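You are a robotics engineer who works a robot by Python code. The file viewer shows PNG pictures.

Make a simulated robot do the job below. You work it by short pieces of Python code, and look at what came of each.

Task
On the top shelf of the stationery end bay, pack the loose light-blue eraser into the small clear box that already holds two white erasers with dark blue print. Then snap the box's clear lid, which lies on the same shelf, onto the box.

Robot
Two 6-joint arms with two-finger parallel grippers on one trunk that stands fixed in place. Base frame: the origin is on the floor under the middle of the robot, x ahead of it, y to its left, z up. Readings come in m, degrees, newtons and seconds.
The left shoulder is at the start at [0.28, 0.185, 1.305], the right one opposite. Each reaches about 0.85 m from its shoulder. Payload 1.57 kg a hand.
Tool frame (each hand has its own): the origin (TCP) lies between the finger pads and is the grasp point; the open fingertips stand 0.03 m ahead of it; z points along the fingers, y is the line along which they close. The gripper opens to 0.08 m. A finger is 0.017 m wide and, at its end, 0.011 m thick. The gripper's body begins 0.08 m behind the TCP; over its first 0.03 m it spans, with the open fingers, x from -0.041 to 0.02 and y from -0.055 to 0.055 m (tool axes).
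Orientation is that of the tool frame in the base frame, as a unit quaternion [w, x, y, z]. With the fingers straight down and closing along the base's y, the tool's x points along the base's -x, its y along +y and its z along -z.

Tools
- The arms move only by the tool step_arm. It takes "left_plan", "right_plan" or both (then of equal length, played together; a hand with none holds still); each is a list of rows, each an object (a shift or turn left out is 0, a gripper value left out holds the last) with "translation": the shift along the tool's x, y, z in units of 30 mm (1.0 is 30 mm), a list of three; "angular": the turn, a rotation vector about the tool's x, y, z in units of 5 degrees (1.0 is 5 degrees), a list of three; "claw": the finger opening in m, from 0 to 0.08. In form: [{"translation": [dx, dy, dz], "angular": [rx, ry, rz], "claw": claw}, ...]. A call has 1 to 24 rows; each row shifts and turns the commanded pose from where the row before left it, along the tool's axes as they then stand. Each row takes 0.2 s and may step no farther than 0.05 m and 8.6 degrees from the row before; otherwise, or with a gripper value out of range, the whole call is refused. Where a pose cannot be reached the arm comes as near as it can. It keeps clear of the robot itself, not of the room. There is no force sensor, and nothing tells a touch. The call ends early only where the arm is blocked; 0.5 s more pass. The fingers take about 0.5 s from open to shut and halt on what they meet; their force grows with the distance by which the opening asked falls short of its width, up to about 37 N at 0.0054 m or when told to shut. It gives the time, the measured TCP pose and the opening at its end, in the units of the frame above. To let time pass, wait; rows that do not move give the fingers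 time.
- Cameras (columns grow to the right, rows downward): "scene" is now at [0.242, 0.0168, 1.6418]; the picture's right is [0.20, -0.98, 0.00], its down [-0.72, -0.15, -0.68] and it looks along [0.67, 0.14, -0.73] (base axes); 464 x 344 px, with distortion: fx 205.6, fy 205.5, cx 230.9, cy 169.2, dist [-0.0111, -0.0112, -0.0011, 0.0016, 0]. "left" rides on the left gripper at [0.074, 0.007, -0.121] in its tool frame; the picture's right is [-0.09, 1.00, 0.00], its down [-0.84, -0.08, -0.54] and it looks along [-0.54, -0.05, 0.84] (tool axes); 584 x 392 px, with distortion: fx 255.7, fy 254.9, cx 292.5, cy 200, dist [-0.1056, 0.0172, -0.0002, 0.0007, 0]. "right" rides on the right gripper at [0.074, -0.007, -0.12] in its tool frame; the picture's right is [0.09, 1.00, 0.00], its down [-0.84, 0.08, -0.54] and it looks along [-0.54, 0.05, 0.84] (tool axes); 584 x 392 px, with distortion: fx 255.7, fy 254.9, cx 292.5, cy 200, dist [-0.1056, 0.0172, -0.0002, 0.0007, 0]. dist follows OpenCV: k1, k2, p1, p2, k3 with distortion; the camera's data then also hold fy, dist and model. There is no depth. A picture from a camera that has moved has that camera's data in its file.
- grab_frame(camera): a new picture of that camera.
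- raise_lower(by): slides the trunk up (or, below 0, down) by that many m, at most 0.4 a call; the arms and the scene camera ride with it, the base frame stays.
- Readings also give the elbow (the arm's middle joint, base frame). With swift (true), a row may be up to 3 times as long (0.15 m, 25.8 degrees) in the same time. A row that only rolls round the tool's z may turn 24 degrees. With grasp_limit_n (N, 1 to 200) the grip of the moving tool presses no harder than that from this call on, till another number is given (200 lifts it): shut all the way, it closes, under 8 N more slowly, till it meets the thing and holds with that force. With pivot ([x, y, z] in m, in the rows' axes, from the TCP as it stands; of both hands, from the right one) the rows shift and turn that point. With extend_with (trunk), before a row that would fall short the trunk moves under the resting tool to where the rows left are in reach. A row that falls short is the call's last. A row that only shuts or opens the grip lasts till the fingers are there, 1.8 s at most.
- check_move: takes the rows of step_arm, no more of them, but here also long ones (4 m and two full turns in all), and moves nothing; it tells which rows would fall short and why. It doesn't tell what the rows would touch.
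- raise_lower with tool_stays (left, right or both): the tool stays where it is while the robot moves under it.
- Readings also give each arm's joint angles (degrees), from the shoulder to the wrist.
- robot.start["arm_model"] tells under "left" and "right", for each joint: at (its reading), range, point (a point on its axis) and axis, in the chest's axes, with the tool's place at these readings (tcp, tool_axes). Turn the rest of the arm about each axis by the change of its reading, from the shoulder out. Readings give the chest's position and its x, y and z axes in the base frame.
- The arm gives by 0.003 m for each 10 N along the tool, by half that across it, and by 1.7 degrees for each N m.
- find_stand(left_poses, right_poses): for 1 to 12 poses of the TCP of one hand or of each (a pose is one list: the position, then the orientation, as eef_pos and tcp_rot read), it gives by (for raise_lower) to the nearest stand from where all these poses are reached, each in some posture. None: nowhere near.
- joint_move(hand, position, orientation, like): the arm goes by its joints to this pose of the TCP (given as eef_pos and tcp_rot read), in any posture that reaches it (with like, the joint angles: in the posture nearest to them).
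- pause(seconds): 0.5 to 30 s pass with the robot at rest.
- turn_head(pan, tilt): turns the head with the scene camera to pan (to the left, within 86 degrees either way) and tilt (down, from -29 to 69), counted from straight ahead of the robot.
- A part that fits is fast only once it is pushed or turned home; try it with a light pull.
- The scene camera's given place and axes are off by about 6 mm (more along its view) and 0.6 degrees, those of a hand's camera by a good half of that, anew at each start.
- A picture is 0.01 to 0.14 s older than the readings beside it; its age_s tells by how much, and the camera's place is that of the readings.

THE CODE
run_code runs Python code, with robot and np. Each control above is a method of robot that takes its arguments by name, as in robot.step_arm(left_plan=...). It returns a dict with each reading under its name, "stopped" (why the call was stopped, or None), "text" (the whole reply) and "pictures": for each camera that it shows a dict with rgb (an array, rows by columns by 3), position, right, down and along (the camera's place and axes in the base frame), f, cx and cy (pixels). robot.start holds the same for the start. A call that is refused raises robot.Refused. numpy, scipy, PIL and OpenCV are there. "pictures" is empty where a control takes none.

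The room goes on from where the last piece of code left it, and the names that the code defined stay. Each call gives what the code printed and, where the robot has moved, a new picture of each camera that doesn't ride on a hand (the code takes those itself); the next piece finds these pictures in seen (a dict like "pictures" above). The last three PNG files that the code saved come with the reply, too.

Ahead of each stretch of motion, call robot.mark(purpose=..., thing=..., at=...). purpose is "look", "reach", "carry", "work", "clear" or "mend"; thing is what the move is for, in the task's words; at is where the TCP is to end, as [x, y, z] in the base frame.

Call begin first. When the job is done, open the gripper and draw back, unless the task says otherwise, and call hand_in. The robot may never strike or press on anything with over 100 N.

Request:
begin()

```text
The code runs in /workdir/runs/start0.
time: 0.0
left_eef_pos: [0.4956, 0.3546, 1.4542]
left_tcp_rot: [0.0, 0.0, 1.0, 0.0]
left_gripper_width: 0.0801
left_joint angles: [38.1, -9.0, 0.0, 97.2, 0.0, 91.7, -38.1]
left_elbow: [0.2662, 0.1721, 1.6362]
right_eef_pos: [0.601, -0.1485, 1.5155]
right_tcp_rot: [-0.001, -0.001, 1.0, 0.001]
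right_gripper_width: 0.0802
right_joint angles: [-6.4, 2.6, 0.0, 72.5, 0.0, 104.9, 6.4]
right_elbow: [0.3284, -0.1797, 1.6319]
trunk travel left (down, up): [-0.9, 0.09]
chest position: [0.2794, 0.0005, 1.3052]
chest axes: [[1.0, -0.0002, -0.0001], [0.0002, 1.0, 0.0], [0.0001, 0.0, 1.0]]
head pan, tilt: [11.6, 47.0]
at 0 s; pictures: scene
```

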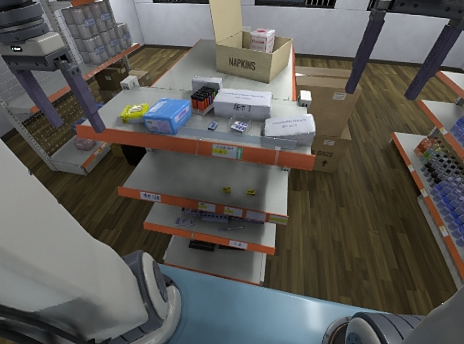

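```python
from PIL import Image
import numpy as np, cv2
print(robot.start.keys())
print(robot.start['text'])
s=robot.start['pictures']['scene']
print({k:v for k,v in s.items() if k!='rgb'})
im=Image.fromarray(s['rgb']).crop((70,60,330,180)).resize((1560,720),Image.LANCZOS); im.save('a.png')
L=robot.grab_frame(camera='left'); R=robot.grab_frame(camera='right')
for n,p in (('left',L),('right',R)):
    q=p['pictures'][n]
    print({k:v for k,v in q.items() if k!='rgb'})
    Image.fromarray(q['rgb']).resize((1168,784),Image.LANCZOS).save(n+'.png')
print(robot.start['arm_model'])
```

```text
dict_keys(['stopped', 'text', 'time', 'left_eef_pos', 'left_tcp_rot', 'left_gripper_width', 'left_joint angles', 'left_elbow', 'right_eef_pos', 'right_tcp_rot', 'right_gripper_width', 'right_joint angles', 'right_elbow', 'trunk travel left (down, up)', 'chest position', 'chest axes', 'head pan, tilt', 'pictures', 'arm_model'])
time: 0.0
left_eef_pos: [0.4956, 0.3546, 1.4542]
left_tcp_rot: [0.0, 0.0, 1.0, 0.0]
left_gripper_width: 0.0801
left_joint angles: [38.1, -9.0, 0.0, 97.2, 0.0, 91.7, -38.1]
left_elbow: [0.2662, 0.1721, 1.6362]
right_eef_pos: [0.601, -0.1485, 1.5155]
right_tcp_rot: [-0.001, -0.001, 1.0, 0.001]
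right_gripper_width: 0.0802
right_joint angles: [-6.4, 2.6, 0.0, 72.5, 0.0, 104.9, 6.4]
right_elbow: [0.3284, -0.1797, 1.6319]
trunk travel left (down, up): [-0.9, 0.09]
chest position: [0.2794, 0.0005, 1.3052]
chest axes: [[1.0, -0.0002, -0.0001], [0.0002, 1.0, 0.0], [0.0001, 0.0, 1.0]]
head pan, tilt: [11.6, 47.0]
{'position': array([0.242 , 0.0168, 1.6418]), 'right': array([ 0.2013, -0.9795,  0.    ]), 'down': array([-0.7164, -0.1473, -0.682 ]), 'along': array([ 0.668 ,  0.1373, -0.7314]), 'f': 205.6, 'cx': 230.9, 'cy': 169.2, 'fy': 205.5, 'dist': array([-0.0111, -0.0112, -0.0011,  0.0016,  0.    ]), 'model': 'radial', 'age_s': 0.093}
{'position': array([0.4225, 0.3612, 1.5754]), 'right': array([ 0.0921,  0.9957, -0.0014]), 'down': array([ 0.8369, -0.0766,  0.5421]), 'along': array([ 0.5396, -0.0511, -0.8404]), 'f': 255.7, 'cx': 292.5, 'cy': 200.0, 'fy': 254.9, 'dist': array([-0.1056,  0.0172, -0.0002,  0.0007,  0.    ]), 'model': 'radial', 'age_s': 0.12}
{'position': array([ 0.5286, -0.157 ,  1.6363]), 'right': array([-9.080e-02,  9.959e-01, -6.000e-04]), 'down': array([0.8368, 0.0767, 0.5421]), 'along': array([ 0.54  ,  0.0487, -0.8403]), 'f': 255.7, 'cx': 292.5, 'cy': 200.0, 'fy': 254.9, 'dist': array([-0.1056,  0.0172, -0.0002,  0.0007,  0.    ]), 'model': 'radial', 'age_s': 0.102}
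{'left': {'at': [38.07, -8.96, 0.0, 97.22, -0.01, 91.75, -38.08], 'range': [[-112.0, 112.0], [-18.0, 155.0], [0.0, 0.0], [2.0, 147.0], [-164.0, 164.0], [-115.0, 115.0], [-172.0, 172.0]], 'point': [[-0.0001, 0.185, -0.0999], [-0.0001, 0.185, 0.0001], [-0.0122, 0.1755, 0.0975], [-0.0128, 0.175, 0.3302], [0.0597, 0.2318, 0.3686], [0.2156, 0.354, 0.3746], [0.2156, 0.354, 0.3046]], 'axis': [[-0.0001, 0.0, 1.0], [-0.6166, 0.7872, 0.0], [0.0, 0.0, 0.0], [-0.6166, 0.7872, 0.0], [-0.7869, -0.6164, -0.0305], [-0.6166, 0.7872, 0.0001], [0.0, -0.0001, 1.0]], 'slides': [False, False, False, False, False, False, False], 'tcp': [0.2156, 0.354, 0.1496], 'tool_axes': [[-1.0, 0.0002, 0.0], [0.0002, 1.0, 0.0001], [0.0, 0.0001, -1.0]]}, 'right': {'at': [-6.41, 2.6, 0.0, 72.49, -0.01, 104.9, 6.42], 'range': [[-112.0, 112.0], [-18.0, 155.0], [0.0, 0.0], [2.0, 147.0], [-164.0, 164.0], [-115.0, 115.0], [-172.0, 172.0]], 'point': [[-0.0001, -0.185, -0.0999], [-0.0001, -0.185, 0.0001], [0.0043, -0.1845, 0.0986], [0.0499, -0.1794, 0.3268], [0.1304, -0.1704, 0.3851], [0.3207, -0.149, 0.4361], [0.3207, -0.149, 0.3661]], 'axis': [[0.0001, 0.0, -1.0], [-0.1117, 0.9937, 0.0], [0.0, 0.0, 0.0], [-0.1117, 0.9937, 0.0], [0.9603, 0.108, 0.2574], [-0.1117, 0.9937, -0.0001], [0.0002, -0.0001, -1.0]], 'slides': [False, False, False, False, False, False, False], 'tcp': [0.3207, -0.149, 0.2111], 'tool_axes': [[-1.0, 0.0001, -0.0002], [0.0001, 1.0, -0.0001], [0.0002, -0.0001, -1.0]]}}
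at 0 s; pictures: a.png, left.png, right.png
```

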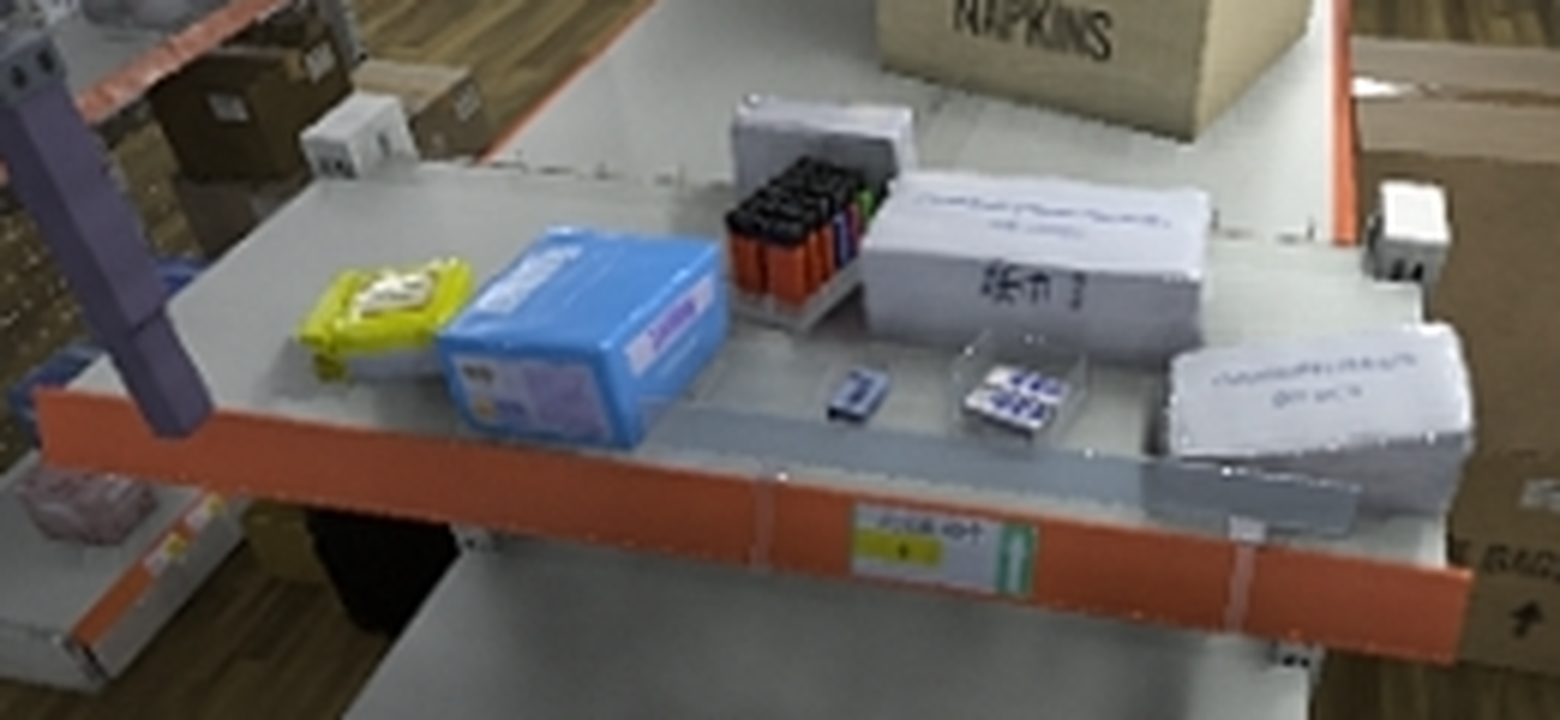

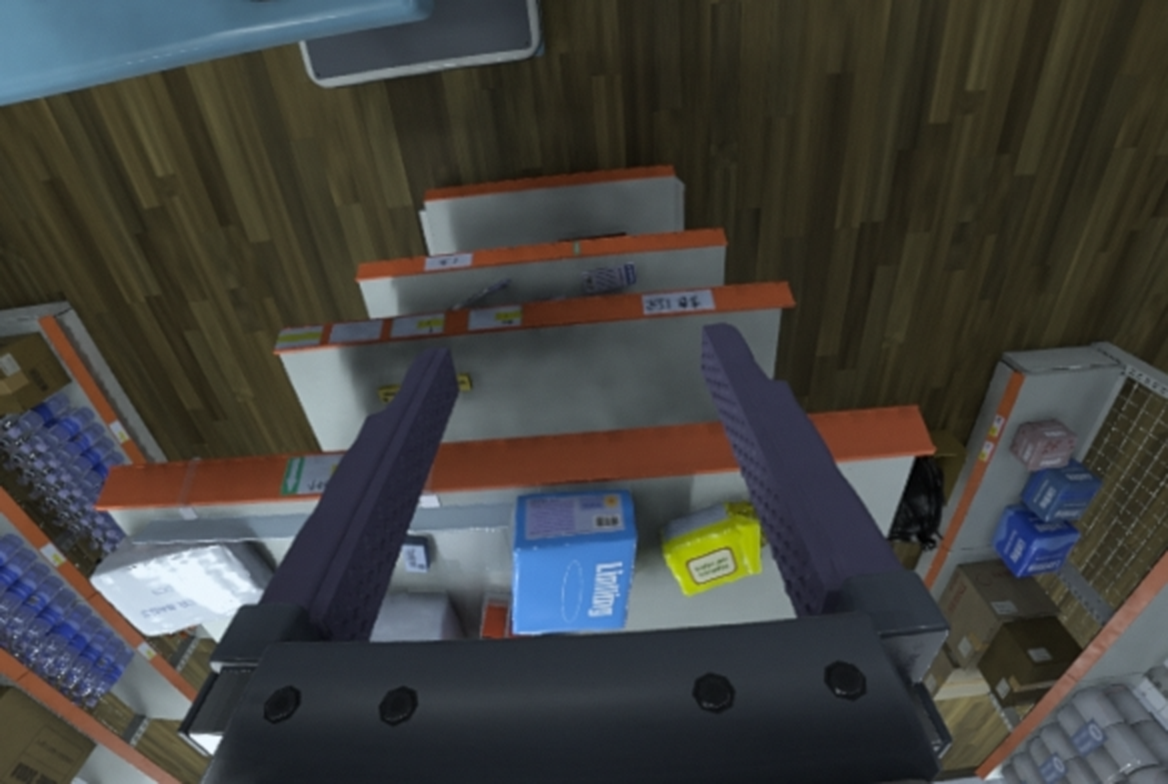

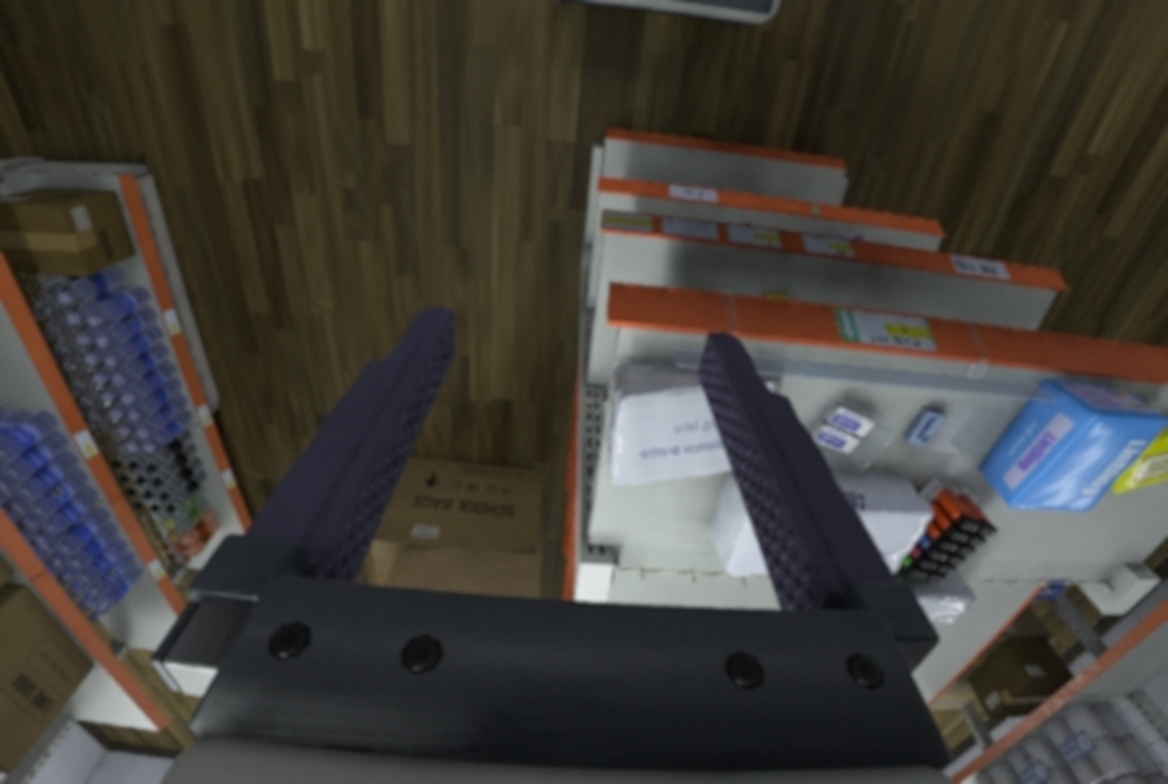

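```python
from scipy.spatial.transform import Rotation as Rot
def K(c): return np.array([[c['f'],0,c['cx']],[0,c.get('fy',c['f']),c['cy']],[0,0,1.]])
def RC(c):
    M=np.array([c['right'],c['down'],c['along']],float); u,_,vt=np.linalg.svd(M); return u@vt
def ray(c,uv):
    p=cv2.undistortPoints(np.array([[uv]],float),K(c),np.array(c['dist'],float))[0,0]
    d=RC(c).T@np.array([p[0],p[1],1.]); return np.array(c['position'],float),d/np.linalg.norm(d)
def onz(c,uv,z):
    o,d=ray(c,uv); return o+d*(z-o[2])/d[2]
def proj(c,P):
    P=np.atleast_2d(np.array(P,float)); q=(P-np.array(c['position']))@RC(c).T
    return cv2.projectPoints(q.reshape(-1,1,3),np.zeros(3),np.zeros(3),K(c),np.array(c['dist'],float))[0].reshape(-1,2)
def tri(obs):
    A=np.zeros((3,3));b=np.zeros(3)
    for c,uv in obs:
        o,d=ray(c,uv);M=np.eye(3)-np.outer(d,d);A+=M;b+=M@o
    P=np.linalg.solve(A,b)
    return P,[np.round(proj(c,P)[0]-uv,1) for c,uv in obs]
def zoom(c,box,k,name,enh=False,grid=10):
    im=Image.fromarray(c['rgb']).crop(box).resize(((box[2]-box[0])*k,(box[3]-box[1])*k),Image.BICUBIC)
    a=np.array(im)
    if enh:
        lo,hi=np.percentile(a,enh); a=np.clip((a-lo)/(hi-lo)*255,0,255).astype(np.uint8)
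    a=np.ascontiguousarray(a)
    for x in range(-(-box[0]//grid)*grid,box[2],grid):
        X=int((x-box[0]+.5)*k); cv2.line(a,(X,0),(X,8),(255,0,0),1); cv2.putText(a,str(x),(X-10,20),0,0.4,(255,0,0),1)
    for y in range(-(-box[1]//grid)*grid,box[3],grid):
        Y=int((y-box[1]+.5)*k); cv2.line(a,(0,Y),(8,Y),(255,0,0),1); cv2.putText(a,str(y),(10,Y+4),0,0.4,(255,0,0),1)
    Image.fromarray(a).save(name); return a
S0=s; L0=L['pictures']['left']; R0=R['pictures']['right']
zoom(S0,(170,95,280,155),12,'a.png');zoom(R0,(380,165,520,265),10,'b.png');zoom(L0,(150,235,290,325),10,'c.png')
```

```text
at 0 s; pictures: a.png, b.png, c.png
```

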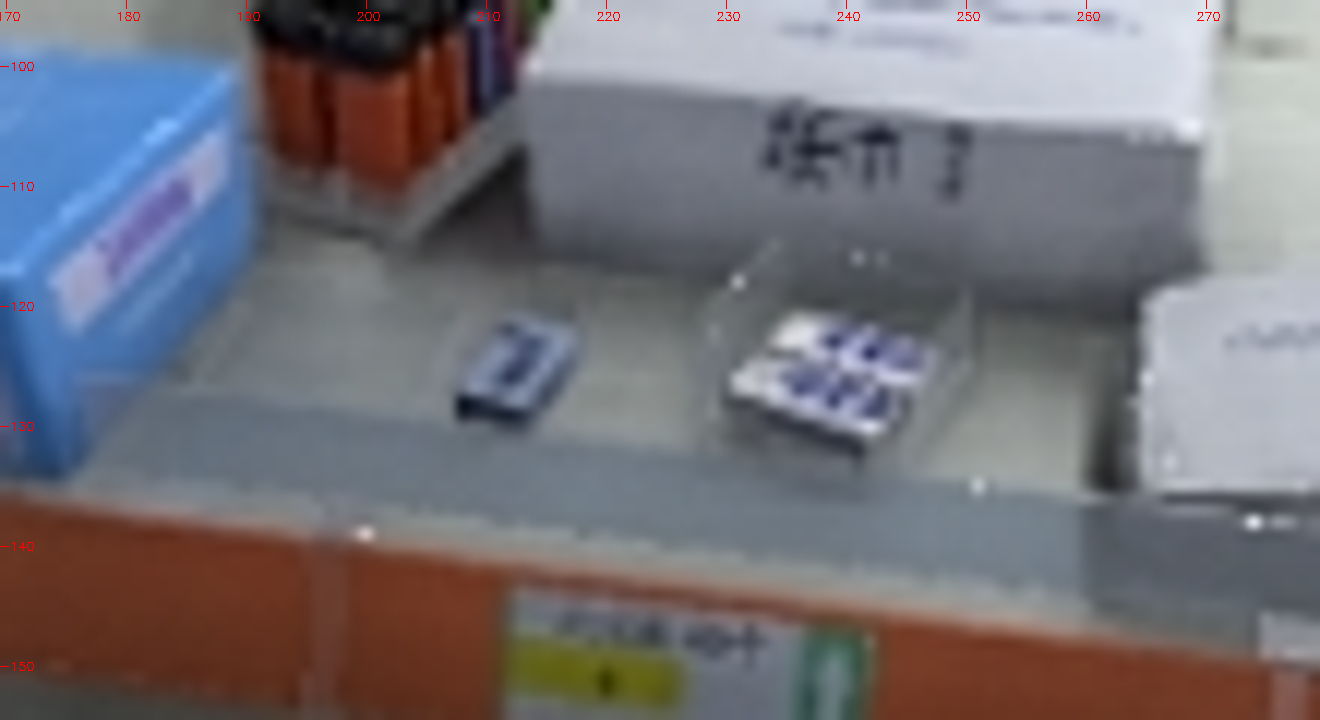

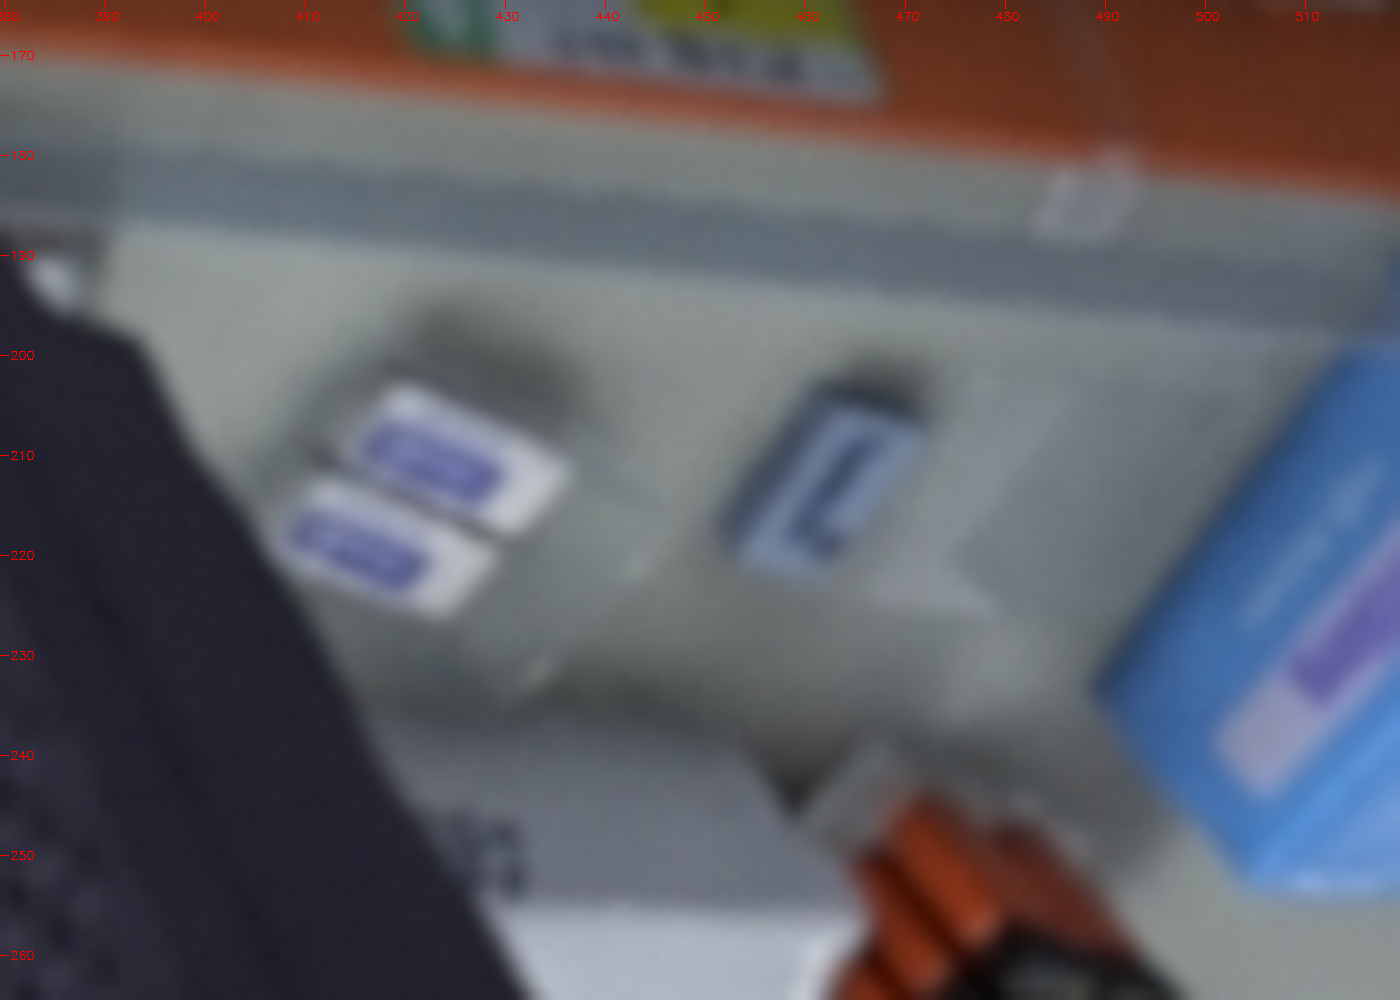

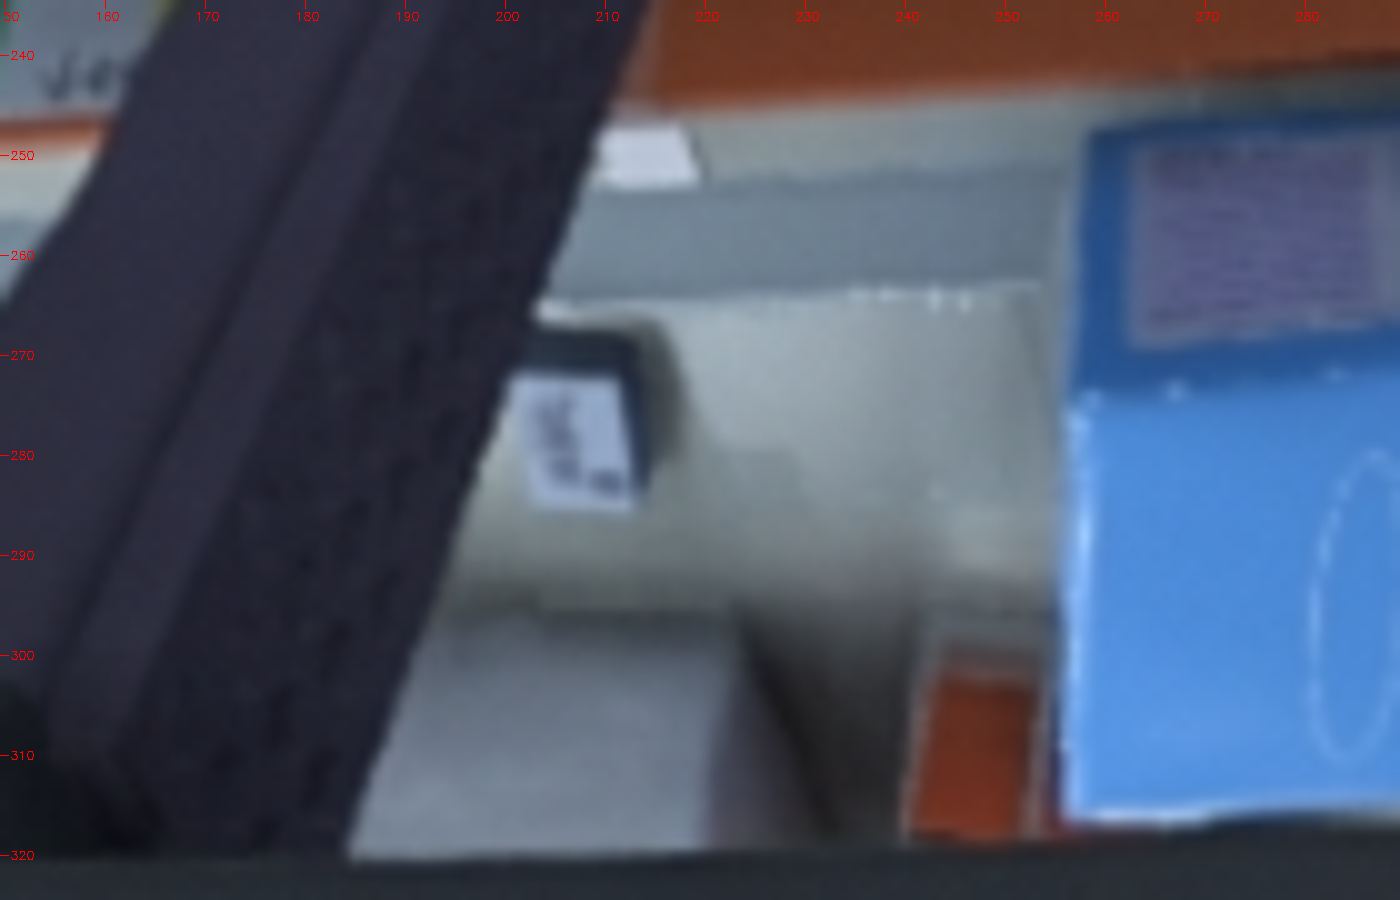

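```python
print('eraser top',tri([(S0,(212.5,124.5)),(R0,(462.5,213.2)),(L0,(206.7,279))]))
print('white near',tri([(S0,(238,127.3)),(R0,(425,210.5))]))
print('white far',tri([(S0,(240.5,123.2)),(R0,(417.5,219.3))]))
zoom(S0,(75,70,325,170),6,'a.png',enh=(20,98),grid=20);zoom(R0,(295,140,584,310),5,'b.png',enh=(20,98),grid=20);zoom(L0,(40,200,470,330),4,'c.png',enh=(20,98),grid=20)
a=robot.grab_frame(camera='scene')['pictures']['scene']; print(np.abs(a['rgb'].astype(int)-S0['rgb']).mean())
```

```text
eraser top (array([0.76132569, 0.17811599, 1.27415886]), [array([ 1.2, -2. ]), array([ 0.9, -0.1]), array([ 1.2, -3.8])])
white near (array([0.76426515, 0.10312493, 1.26742024]), [array([-0.4, -0.7]), array([-1. , -1.1])])
white far (array([0.78678834, 0.09842497, 1.26645448]), [array([-0.2, -0.3]), array([-0.4, -0.4])])
0.8126670676289762
at 0 s; pictures: a.png, b.png, c.png
```

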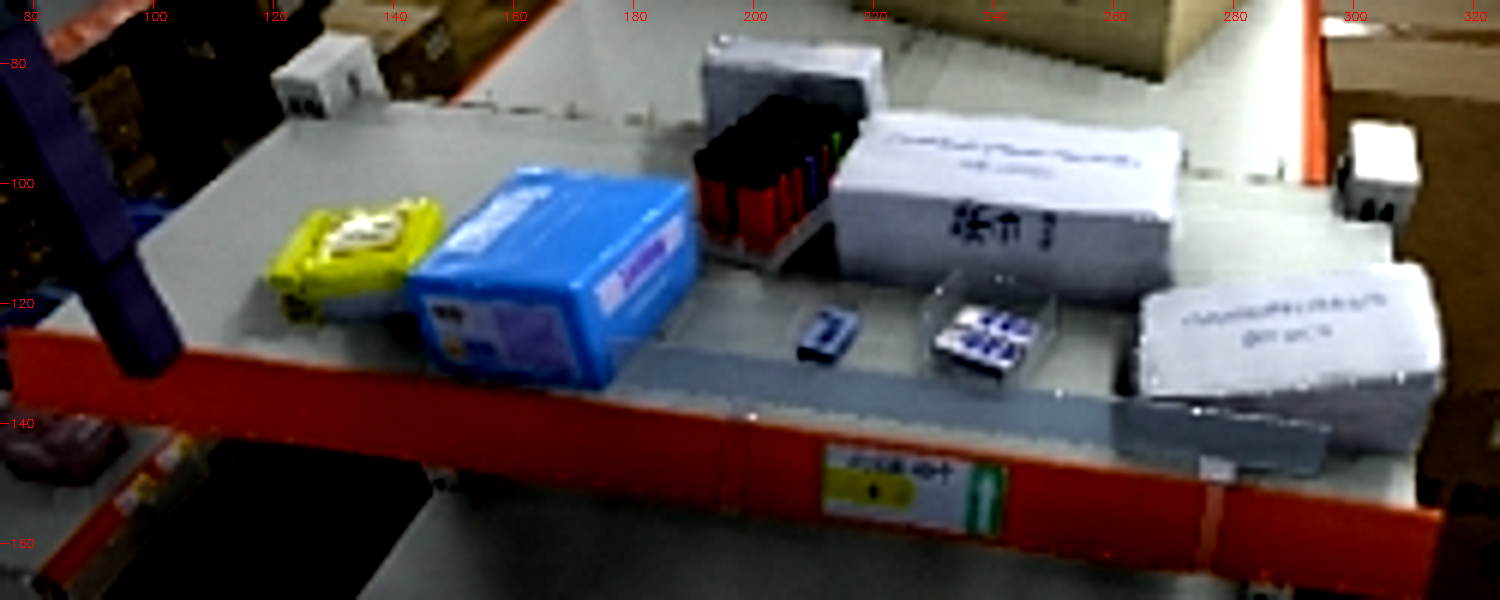

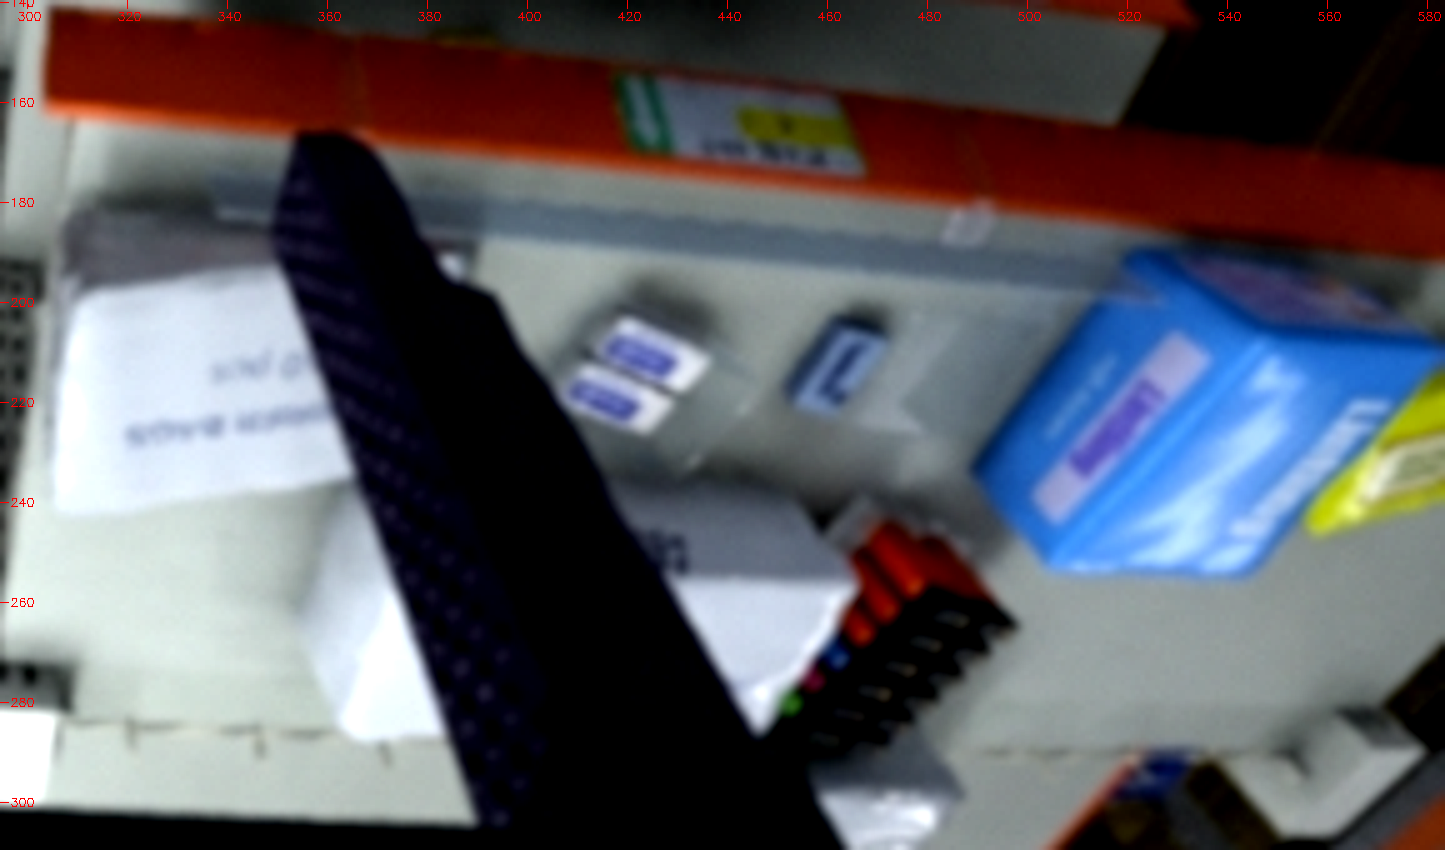

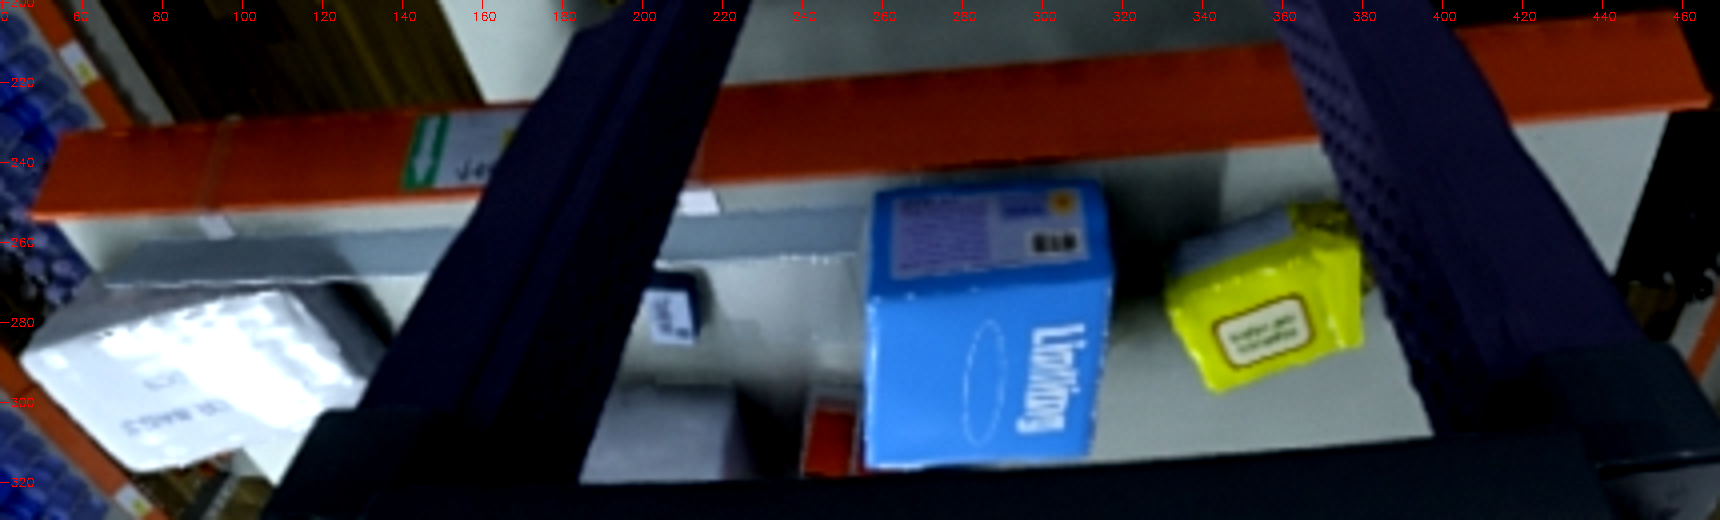

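```python
def avg(cam,n=8):
    fs=[robot.grab_frame(camera=cam)['pictures'][cam] for i in range(n)]
    c=dict(fs[-1]); c['f32']=np.mean([f['rgb'] for f in fs],0).astype(np.float32); c['rgb']=np.round(c['f32']).astype(np.uint8); return c
def ortho(c,z,xr,yr,res=0.00025):
    # up = +x, left = +y
    xs=np.arange(xr[1],xr[0],-res); ys=np.arange(yr[1],yr[0],-res)
    Y,X=np.meshgrid(ys,xs); P=np.stack([X,Y,np.full_like(X,z)],-1).reshape(-1,3)
    q=(P-np.array(c['position']))@RC(c).T; x=q[:,0]/q[:,2]; y=q[:,1]/q[:,2]; r2=x*x+y*y
    k1,k2,p1,p2,k3=c['dist']; f=1+k1*r2+k2*r2**2+k3*r2**3
    u=(x*f+2*p1*x*y+p2*(r2+2*x*x))*c['f']+c['cx']; v=(y*f+p1*(r2+2*y*y)+2*p2*x*y)*c['fy']+c['cy']
    return cv2.remap(c.get('f32',c['rgb'].astype(np.float32)),u.reshape(X.shape).astype(np.float32),v.reshape(X.shape).astype(np.float32),cv2.INTER_CUBIC)
def show_ortho(c,z,xr,yr,name,res=0.00025,lo=None,hi=None,hp=0,step=0.02,polys=()):
    a=ortho(c,z,xr,yr,res)
    if hp: 
        a=128+hp*(a-cv2.GaussianBlur(a,(0,0),0.008/res))
    elif lo is not None: a=(a-lo)/(hi-lo)*255
    a=np.ascontiguousarray(np.clip(a,0,255).astype(np.uint8))
    for x in np.arange(np.ceil(xr[0]/step)*step,xr[1],step):
        Y=int(round((xr[1]-x)/res)); cv2.line(a,(0,Y),(10,Y),(255,0,0),1); cv2.putText(a,'%.2f'%x,(12,Y+4),0,0.45,(255,0,0),1)
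    for y in np.arange(np.ceil(yr[0]/step)*step,yr[1],step):
        X=int(round((yr[1]-y)/res)); cv2.line(a,(X,0),(X,10),(255,0,0),1); cv2.putText(a,'%.2f'%y,(X-16,24),0,0.45,(255,0,0),1)
    for p in polys:
        pp=np.array([[(yr[1]-q[1])/res,(xr[1]-q[0])/res] for q in p]); cv2.polylines(a,[np.round(pp).astype(np.int32)],True,(0,255,0),1)
    if name: Image.fromarray(a).save(name)
    return a
Sa=avg('scene');La=avg('left');Ra=avg('right')
for c,n in ((Sa,'a.png'),(Ra,'b.png'),(La,'c.png')): show_ortho(c,1.258,(0.68,0.88),(0.02,0.32),n,lo=80,hi=180)
```

```text
at 0 s; pictures: a.png, b.png, c.png
```

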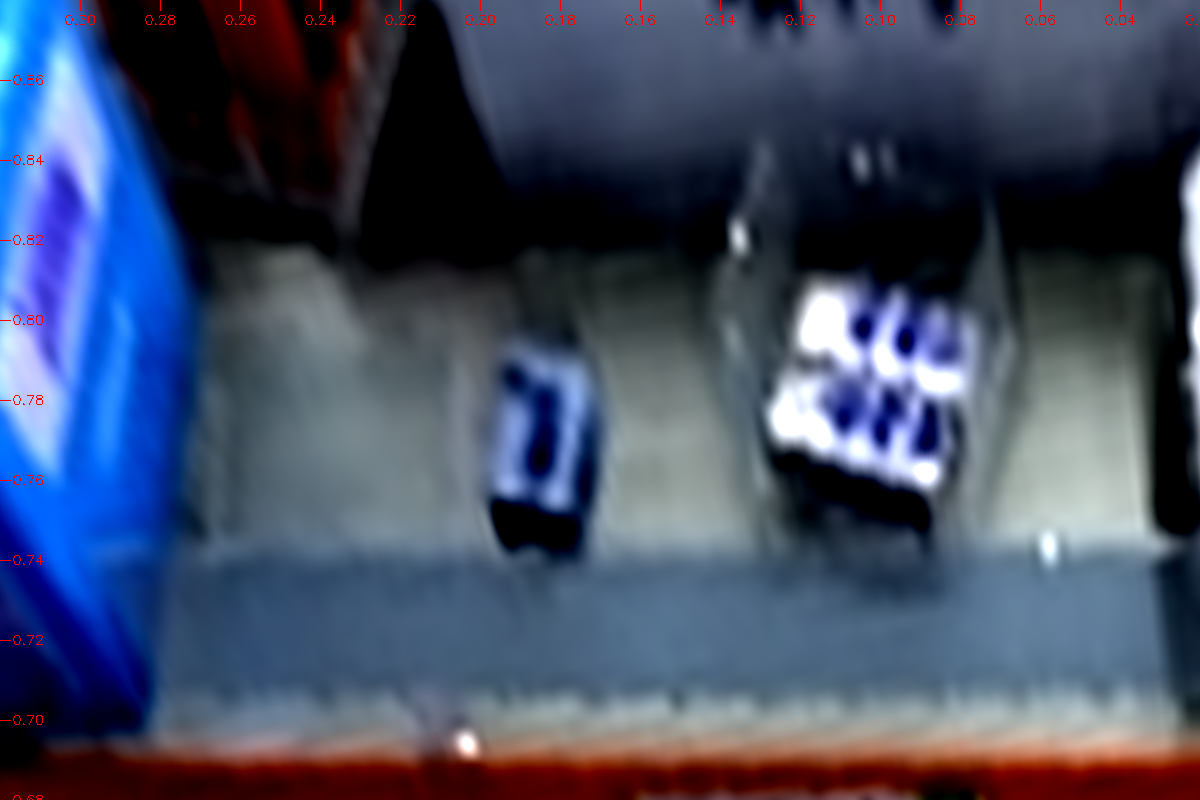

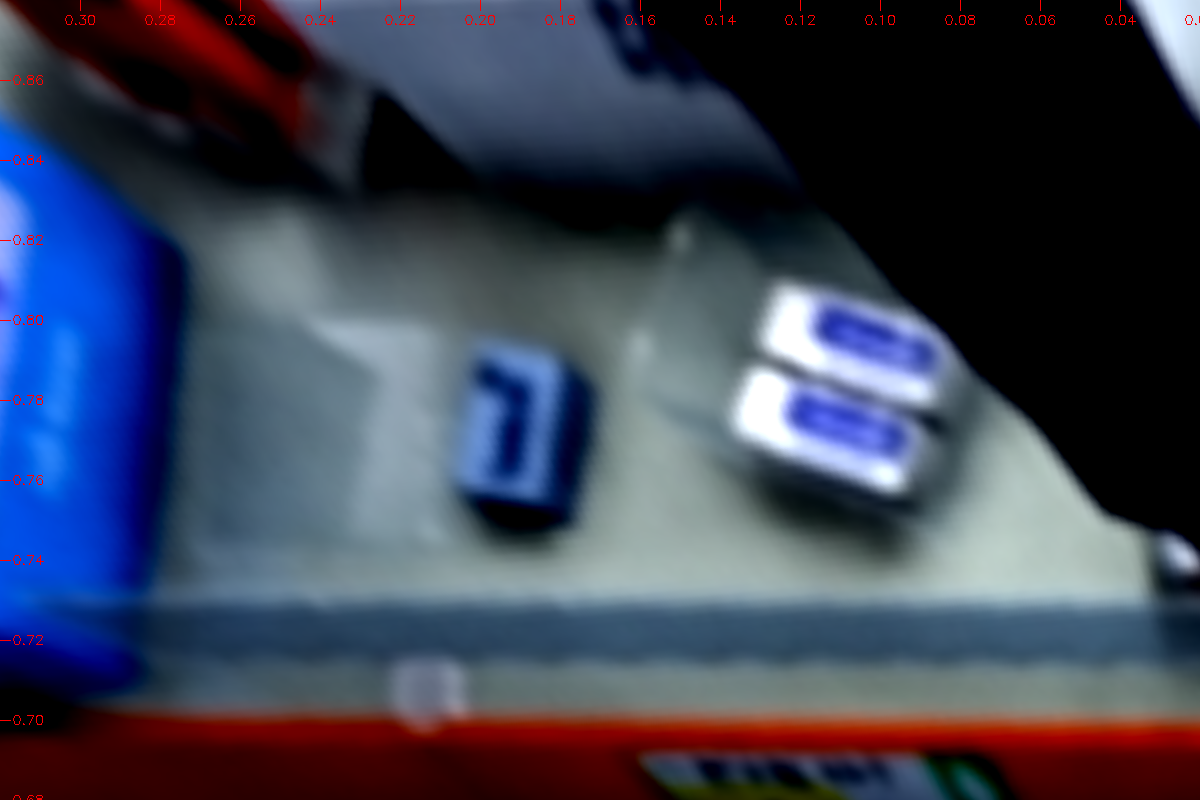

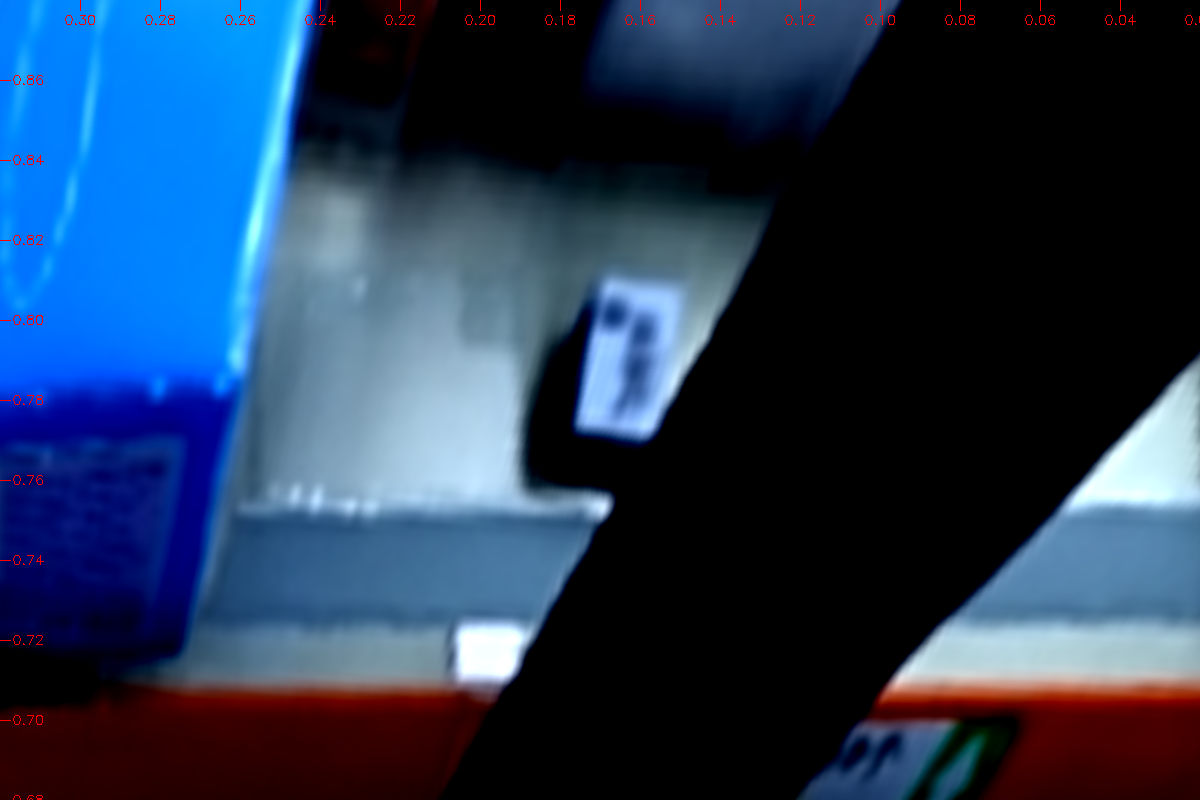

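```python
def q2R(q): return Rot.from_quat([q[1],q[2],q[3],q[0]])
def R2q(r): x,y,z,w=r.as_quat(); return [float(w),float(x),float(y),float(z)]
DOWN=q2R([0,0,1,0])
def yawR(d): return Rot.from_euler('z',d,degrees=True)*DOWN
state={'p':np.array(robot.start['left_eef_pos']),'R':q2R(robot.start['left_tcp_rot'])}
def rows_from(poses,p0=None,R0=None):
    p=state['p'].copy() if p0 is None else np.array(p0); r=state['R'] if R0 is None else R0; rows=[]
    for (P,Rr,cl) in poses:
        row={'translation':(r.inv().apply(np.array(P)-p)/0.03).tolist(),'angular':(np.degrees((r.inv()*Rr).as_rotvec())/5).tolist()}
        if cl is not None: row['claw']=float(cl)
        rows.append(row); p=np.array(P,float); r=Rr
    return rows
def line(P,Rr,n,cl=None,p0=None,R0=None,cl0=None,ease=True):
    p=state['p'] if p0 is None else np.array(p0); r=state['R'] if R0 is None else R0
    rv=(r.inv()*Rr).as_rotvec(); out=[]
    for i in range(1,n+1):
        t=i/n; u=(0.5*t+0.5*(3*t*t-2*t**3)) if ease else t
        c=cl if (cl0 is None or cl is None) else cl0+(cl-cl0)*t
        out.append((p+(np.array(P)-p)*u,r*Rot.from_rotvec(rv*u),c))
    return out
def go(poses,**kw):
    global last
    last=robot.step_arm(left_plan=rows_from(poses),**kw)
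    state['p']=np.array(poses[-1][0],float); state['R']=poses[-1][1]
    m=np.array(last['left_eef_pos']); Rm=q2R(last['left_tcp_rot'])
    print('stopped',last['stopped'],'pos',m,'err mm',np.round((m-state['p'])*1000,1),'rot err',np.round(np.degrees((Rm*state['R'].inv()).as_rotvec()),2),'w',last['left_gripper_width'],'j',last['left_joint angles'],'chest',last['chest position'],'t',last['time'])
    return last
for P,y in (((0.765,0.18,1.39),-7),((0.765,0.18,1.29),-7),((0.78,0.10,1.36),-18),((0.775,0.235,1.29),87),((0.775,0.235,1.29),-93),((0.78,0.10,1.36),72),((0.78,0.10,1.36),-108)):
    print(P,y,robot.check_move(left_plan=rows_from([(P,yawR(y),None)]))['text'])
print(robot.find_stand(left_poses=[list(P)+R2q(yawR(y)) for P,y in (((0.765,0.18,1.39),-7),((0.78,0.10,1.38),-18),((0.78,0.10,1.29),-108))])['text'])
print('blue top',tri([(Sa,(171,117.5)),(La,(257,274.5))]), 'guard',tri([(Sa,(176,126.3)),(La,(253,263))]))
```

```text
(0.765, 0.18, 1.39) -7 every row is in reach
(0.765, 0.18, 1.29) -7 every row is in reach
(0.78, 0.1, 1.36) -18 every row is in reach
(0.775, 0.235, 1.29) 87 every row is in reach
(0.775, 0.235, 1.29) -93 every row is in reach
(0.78, 0.1, 1.36) 72 every row is in reach
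(0.78, 0.1, 1.36) -108 every row is in reach
by: 0.0
blue top (array([0.703867  , 0.2834128 , 1.32112277]), [array([ 0.4, -1.9]), array([ 0.5, -3.8])]) guard (array([0.70542404, 0.27396009, 1.29367395]), [array([ 0.6, -2.4]), array([ 0.6, -4.8])])
at 0 s; pictures: scene
```

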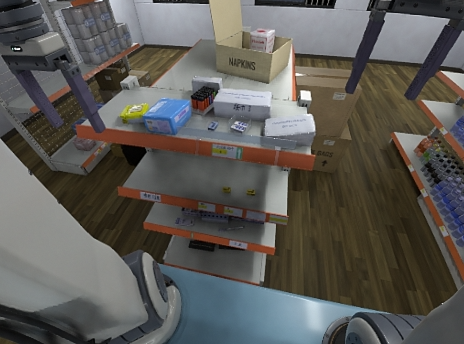

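```python
robot.mark(purpose='reach',thing='light-blue eraser',at=[0.765,0.178,1.29])
go(line((0.76,0.18,1.375),yawR(-7),10,cl=0.04,cl0=0.08))
L1=avg('left'); R1=avg('right'); S1=avg('scene')
print({k:v for k,v in L1.items() if k not in('rgb','f32')})
Image.fromarray(L1['rgb']).resize((1168,784),Image.LANCZOS).save('a.png')
show_ortho(L1,1.26,(0.69,0.86),(0.03,0.31),'b.png',res=0.0002,lo=70,hi=210)
show_ortho(L1,1.26,(0.69,0.86),(0.03,0.31),'c.png',res=0.0002,hp=8);
```

```text
stopped None pos [0.7601 0.1793 1.3738] err mm [ 0.1 -0.7 -1.2] rot err [-0.12 -0.11  0.  ] w 0.0401 j [-0.6, 28.3, 0.0, 64.4, 0.1, 87.3, -6.4] chest [0.2793, 0.0006, 1.3052] t 2.5
{'position': array([0.6889, 0.196 , 1.495 ]), 'right': array([ 0.2136,  0.9769, -0.0014]), 'down': array([ 0.8211, -0.1788,  0.5421]), 'along': array([ 0.5294, -0.1169, -0.8403]), 'f': 255.7, 'cx': 292.5, 'cy': 200.0, 'fy': 254.9, 'dist': array([-0.1056,  0.0172, -0.0002,  0.0007,  0.    ]), 'model': 'radial', 'age_s': 0.098}
at 3 s; pictures: scene, a.png, b.png, c.png
```

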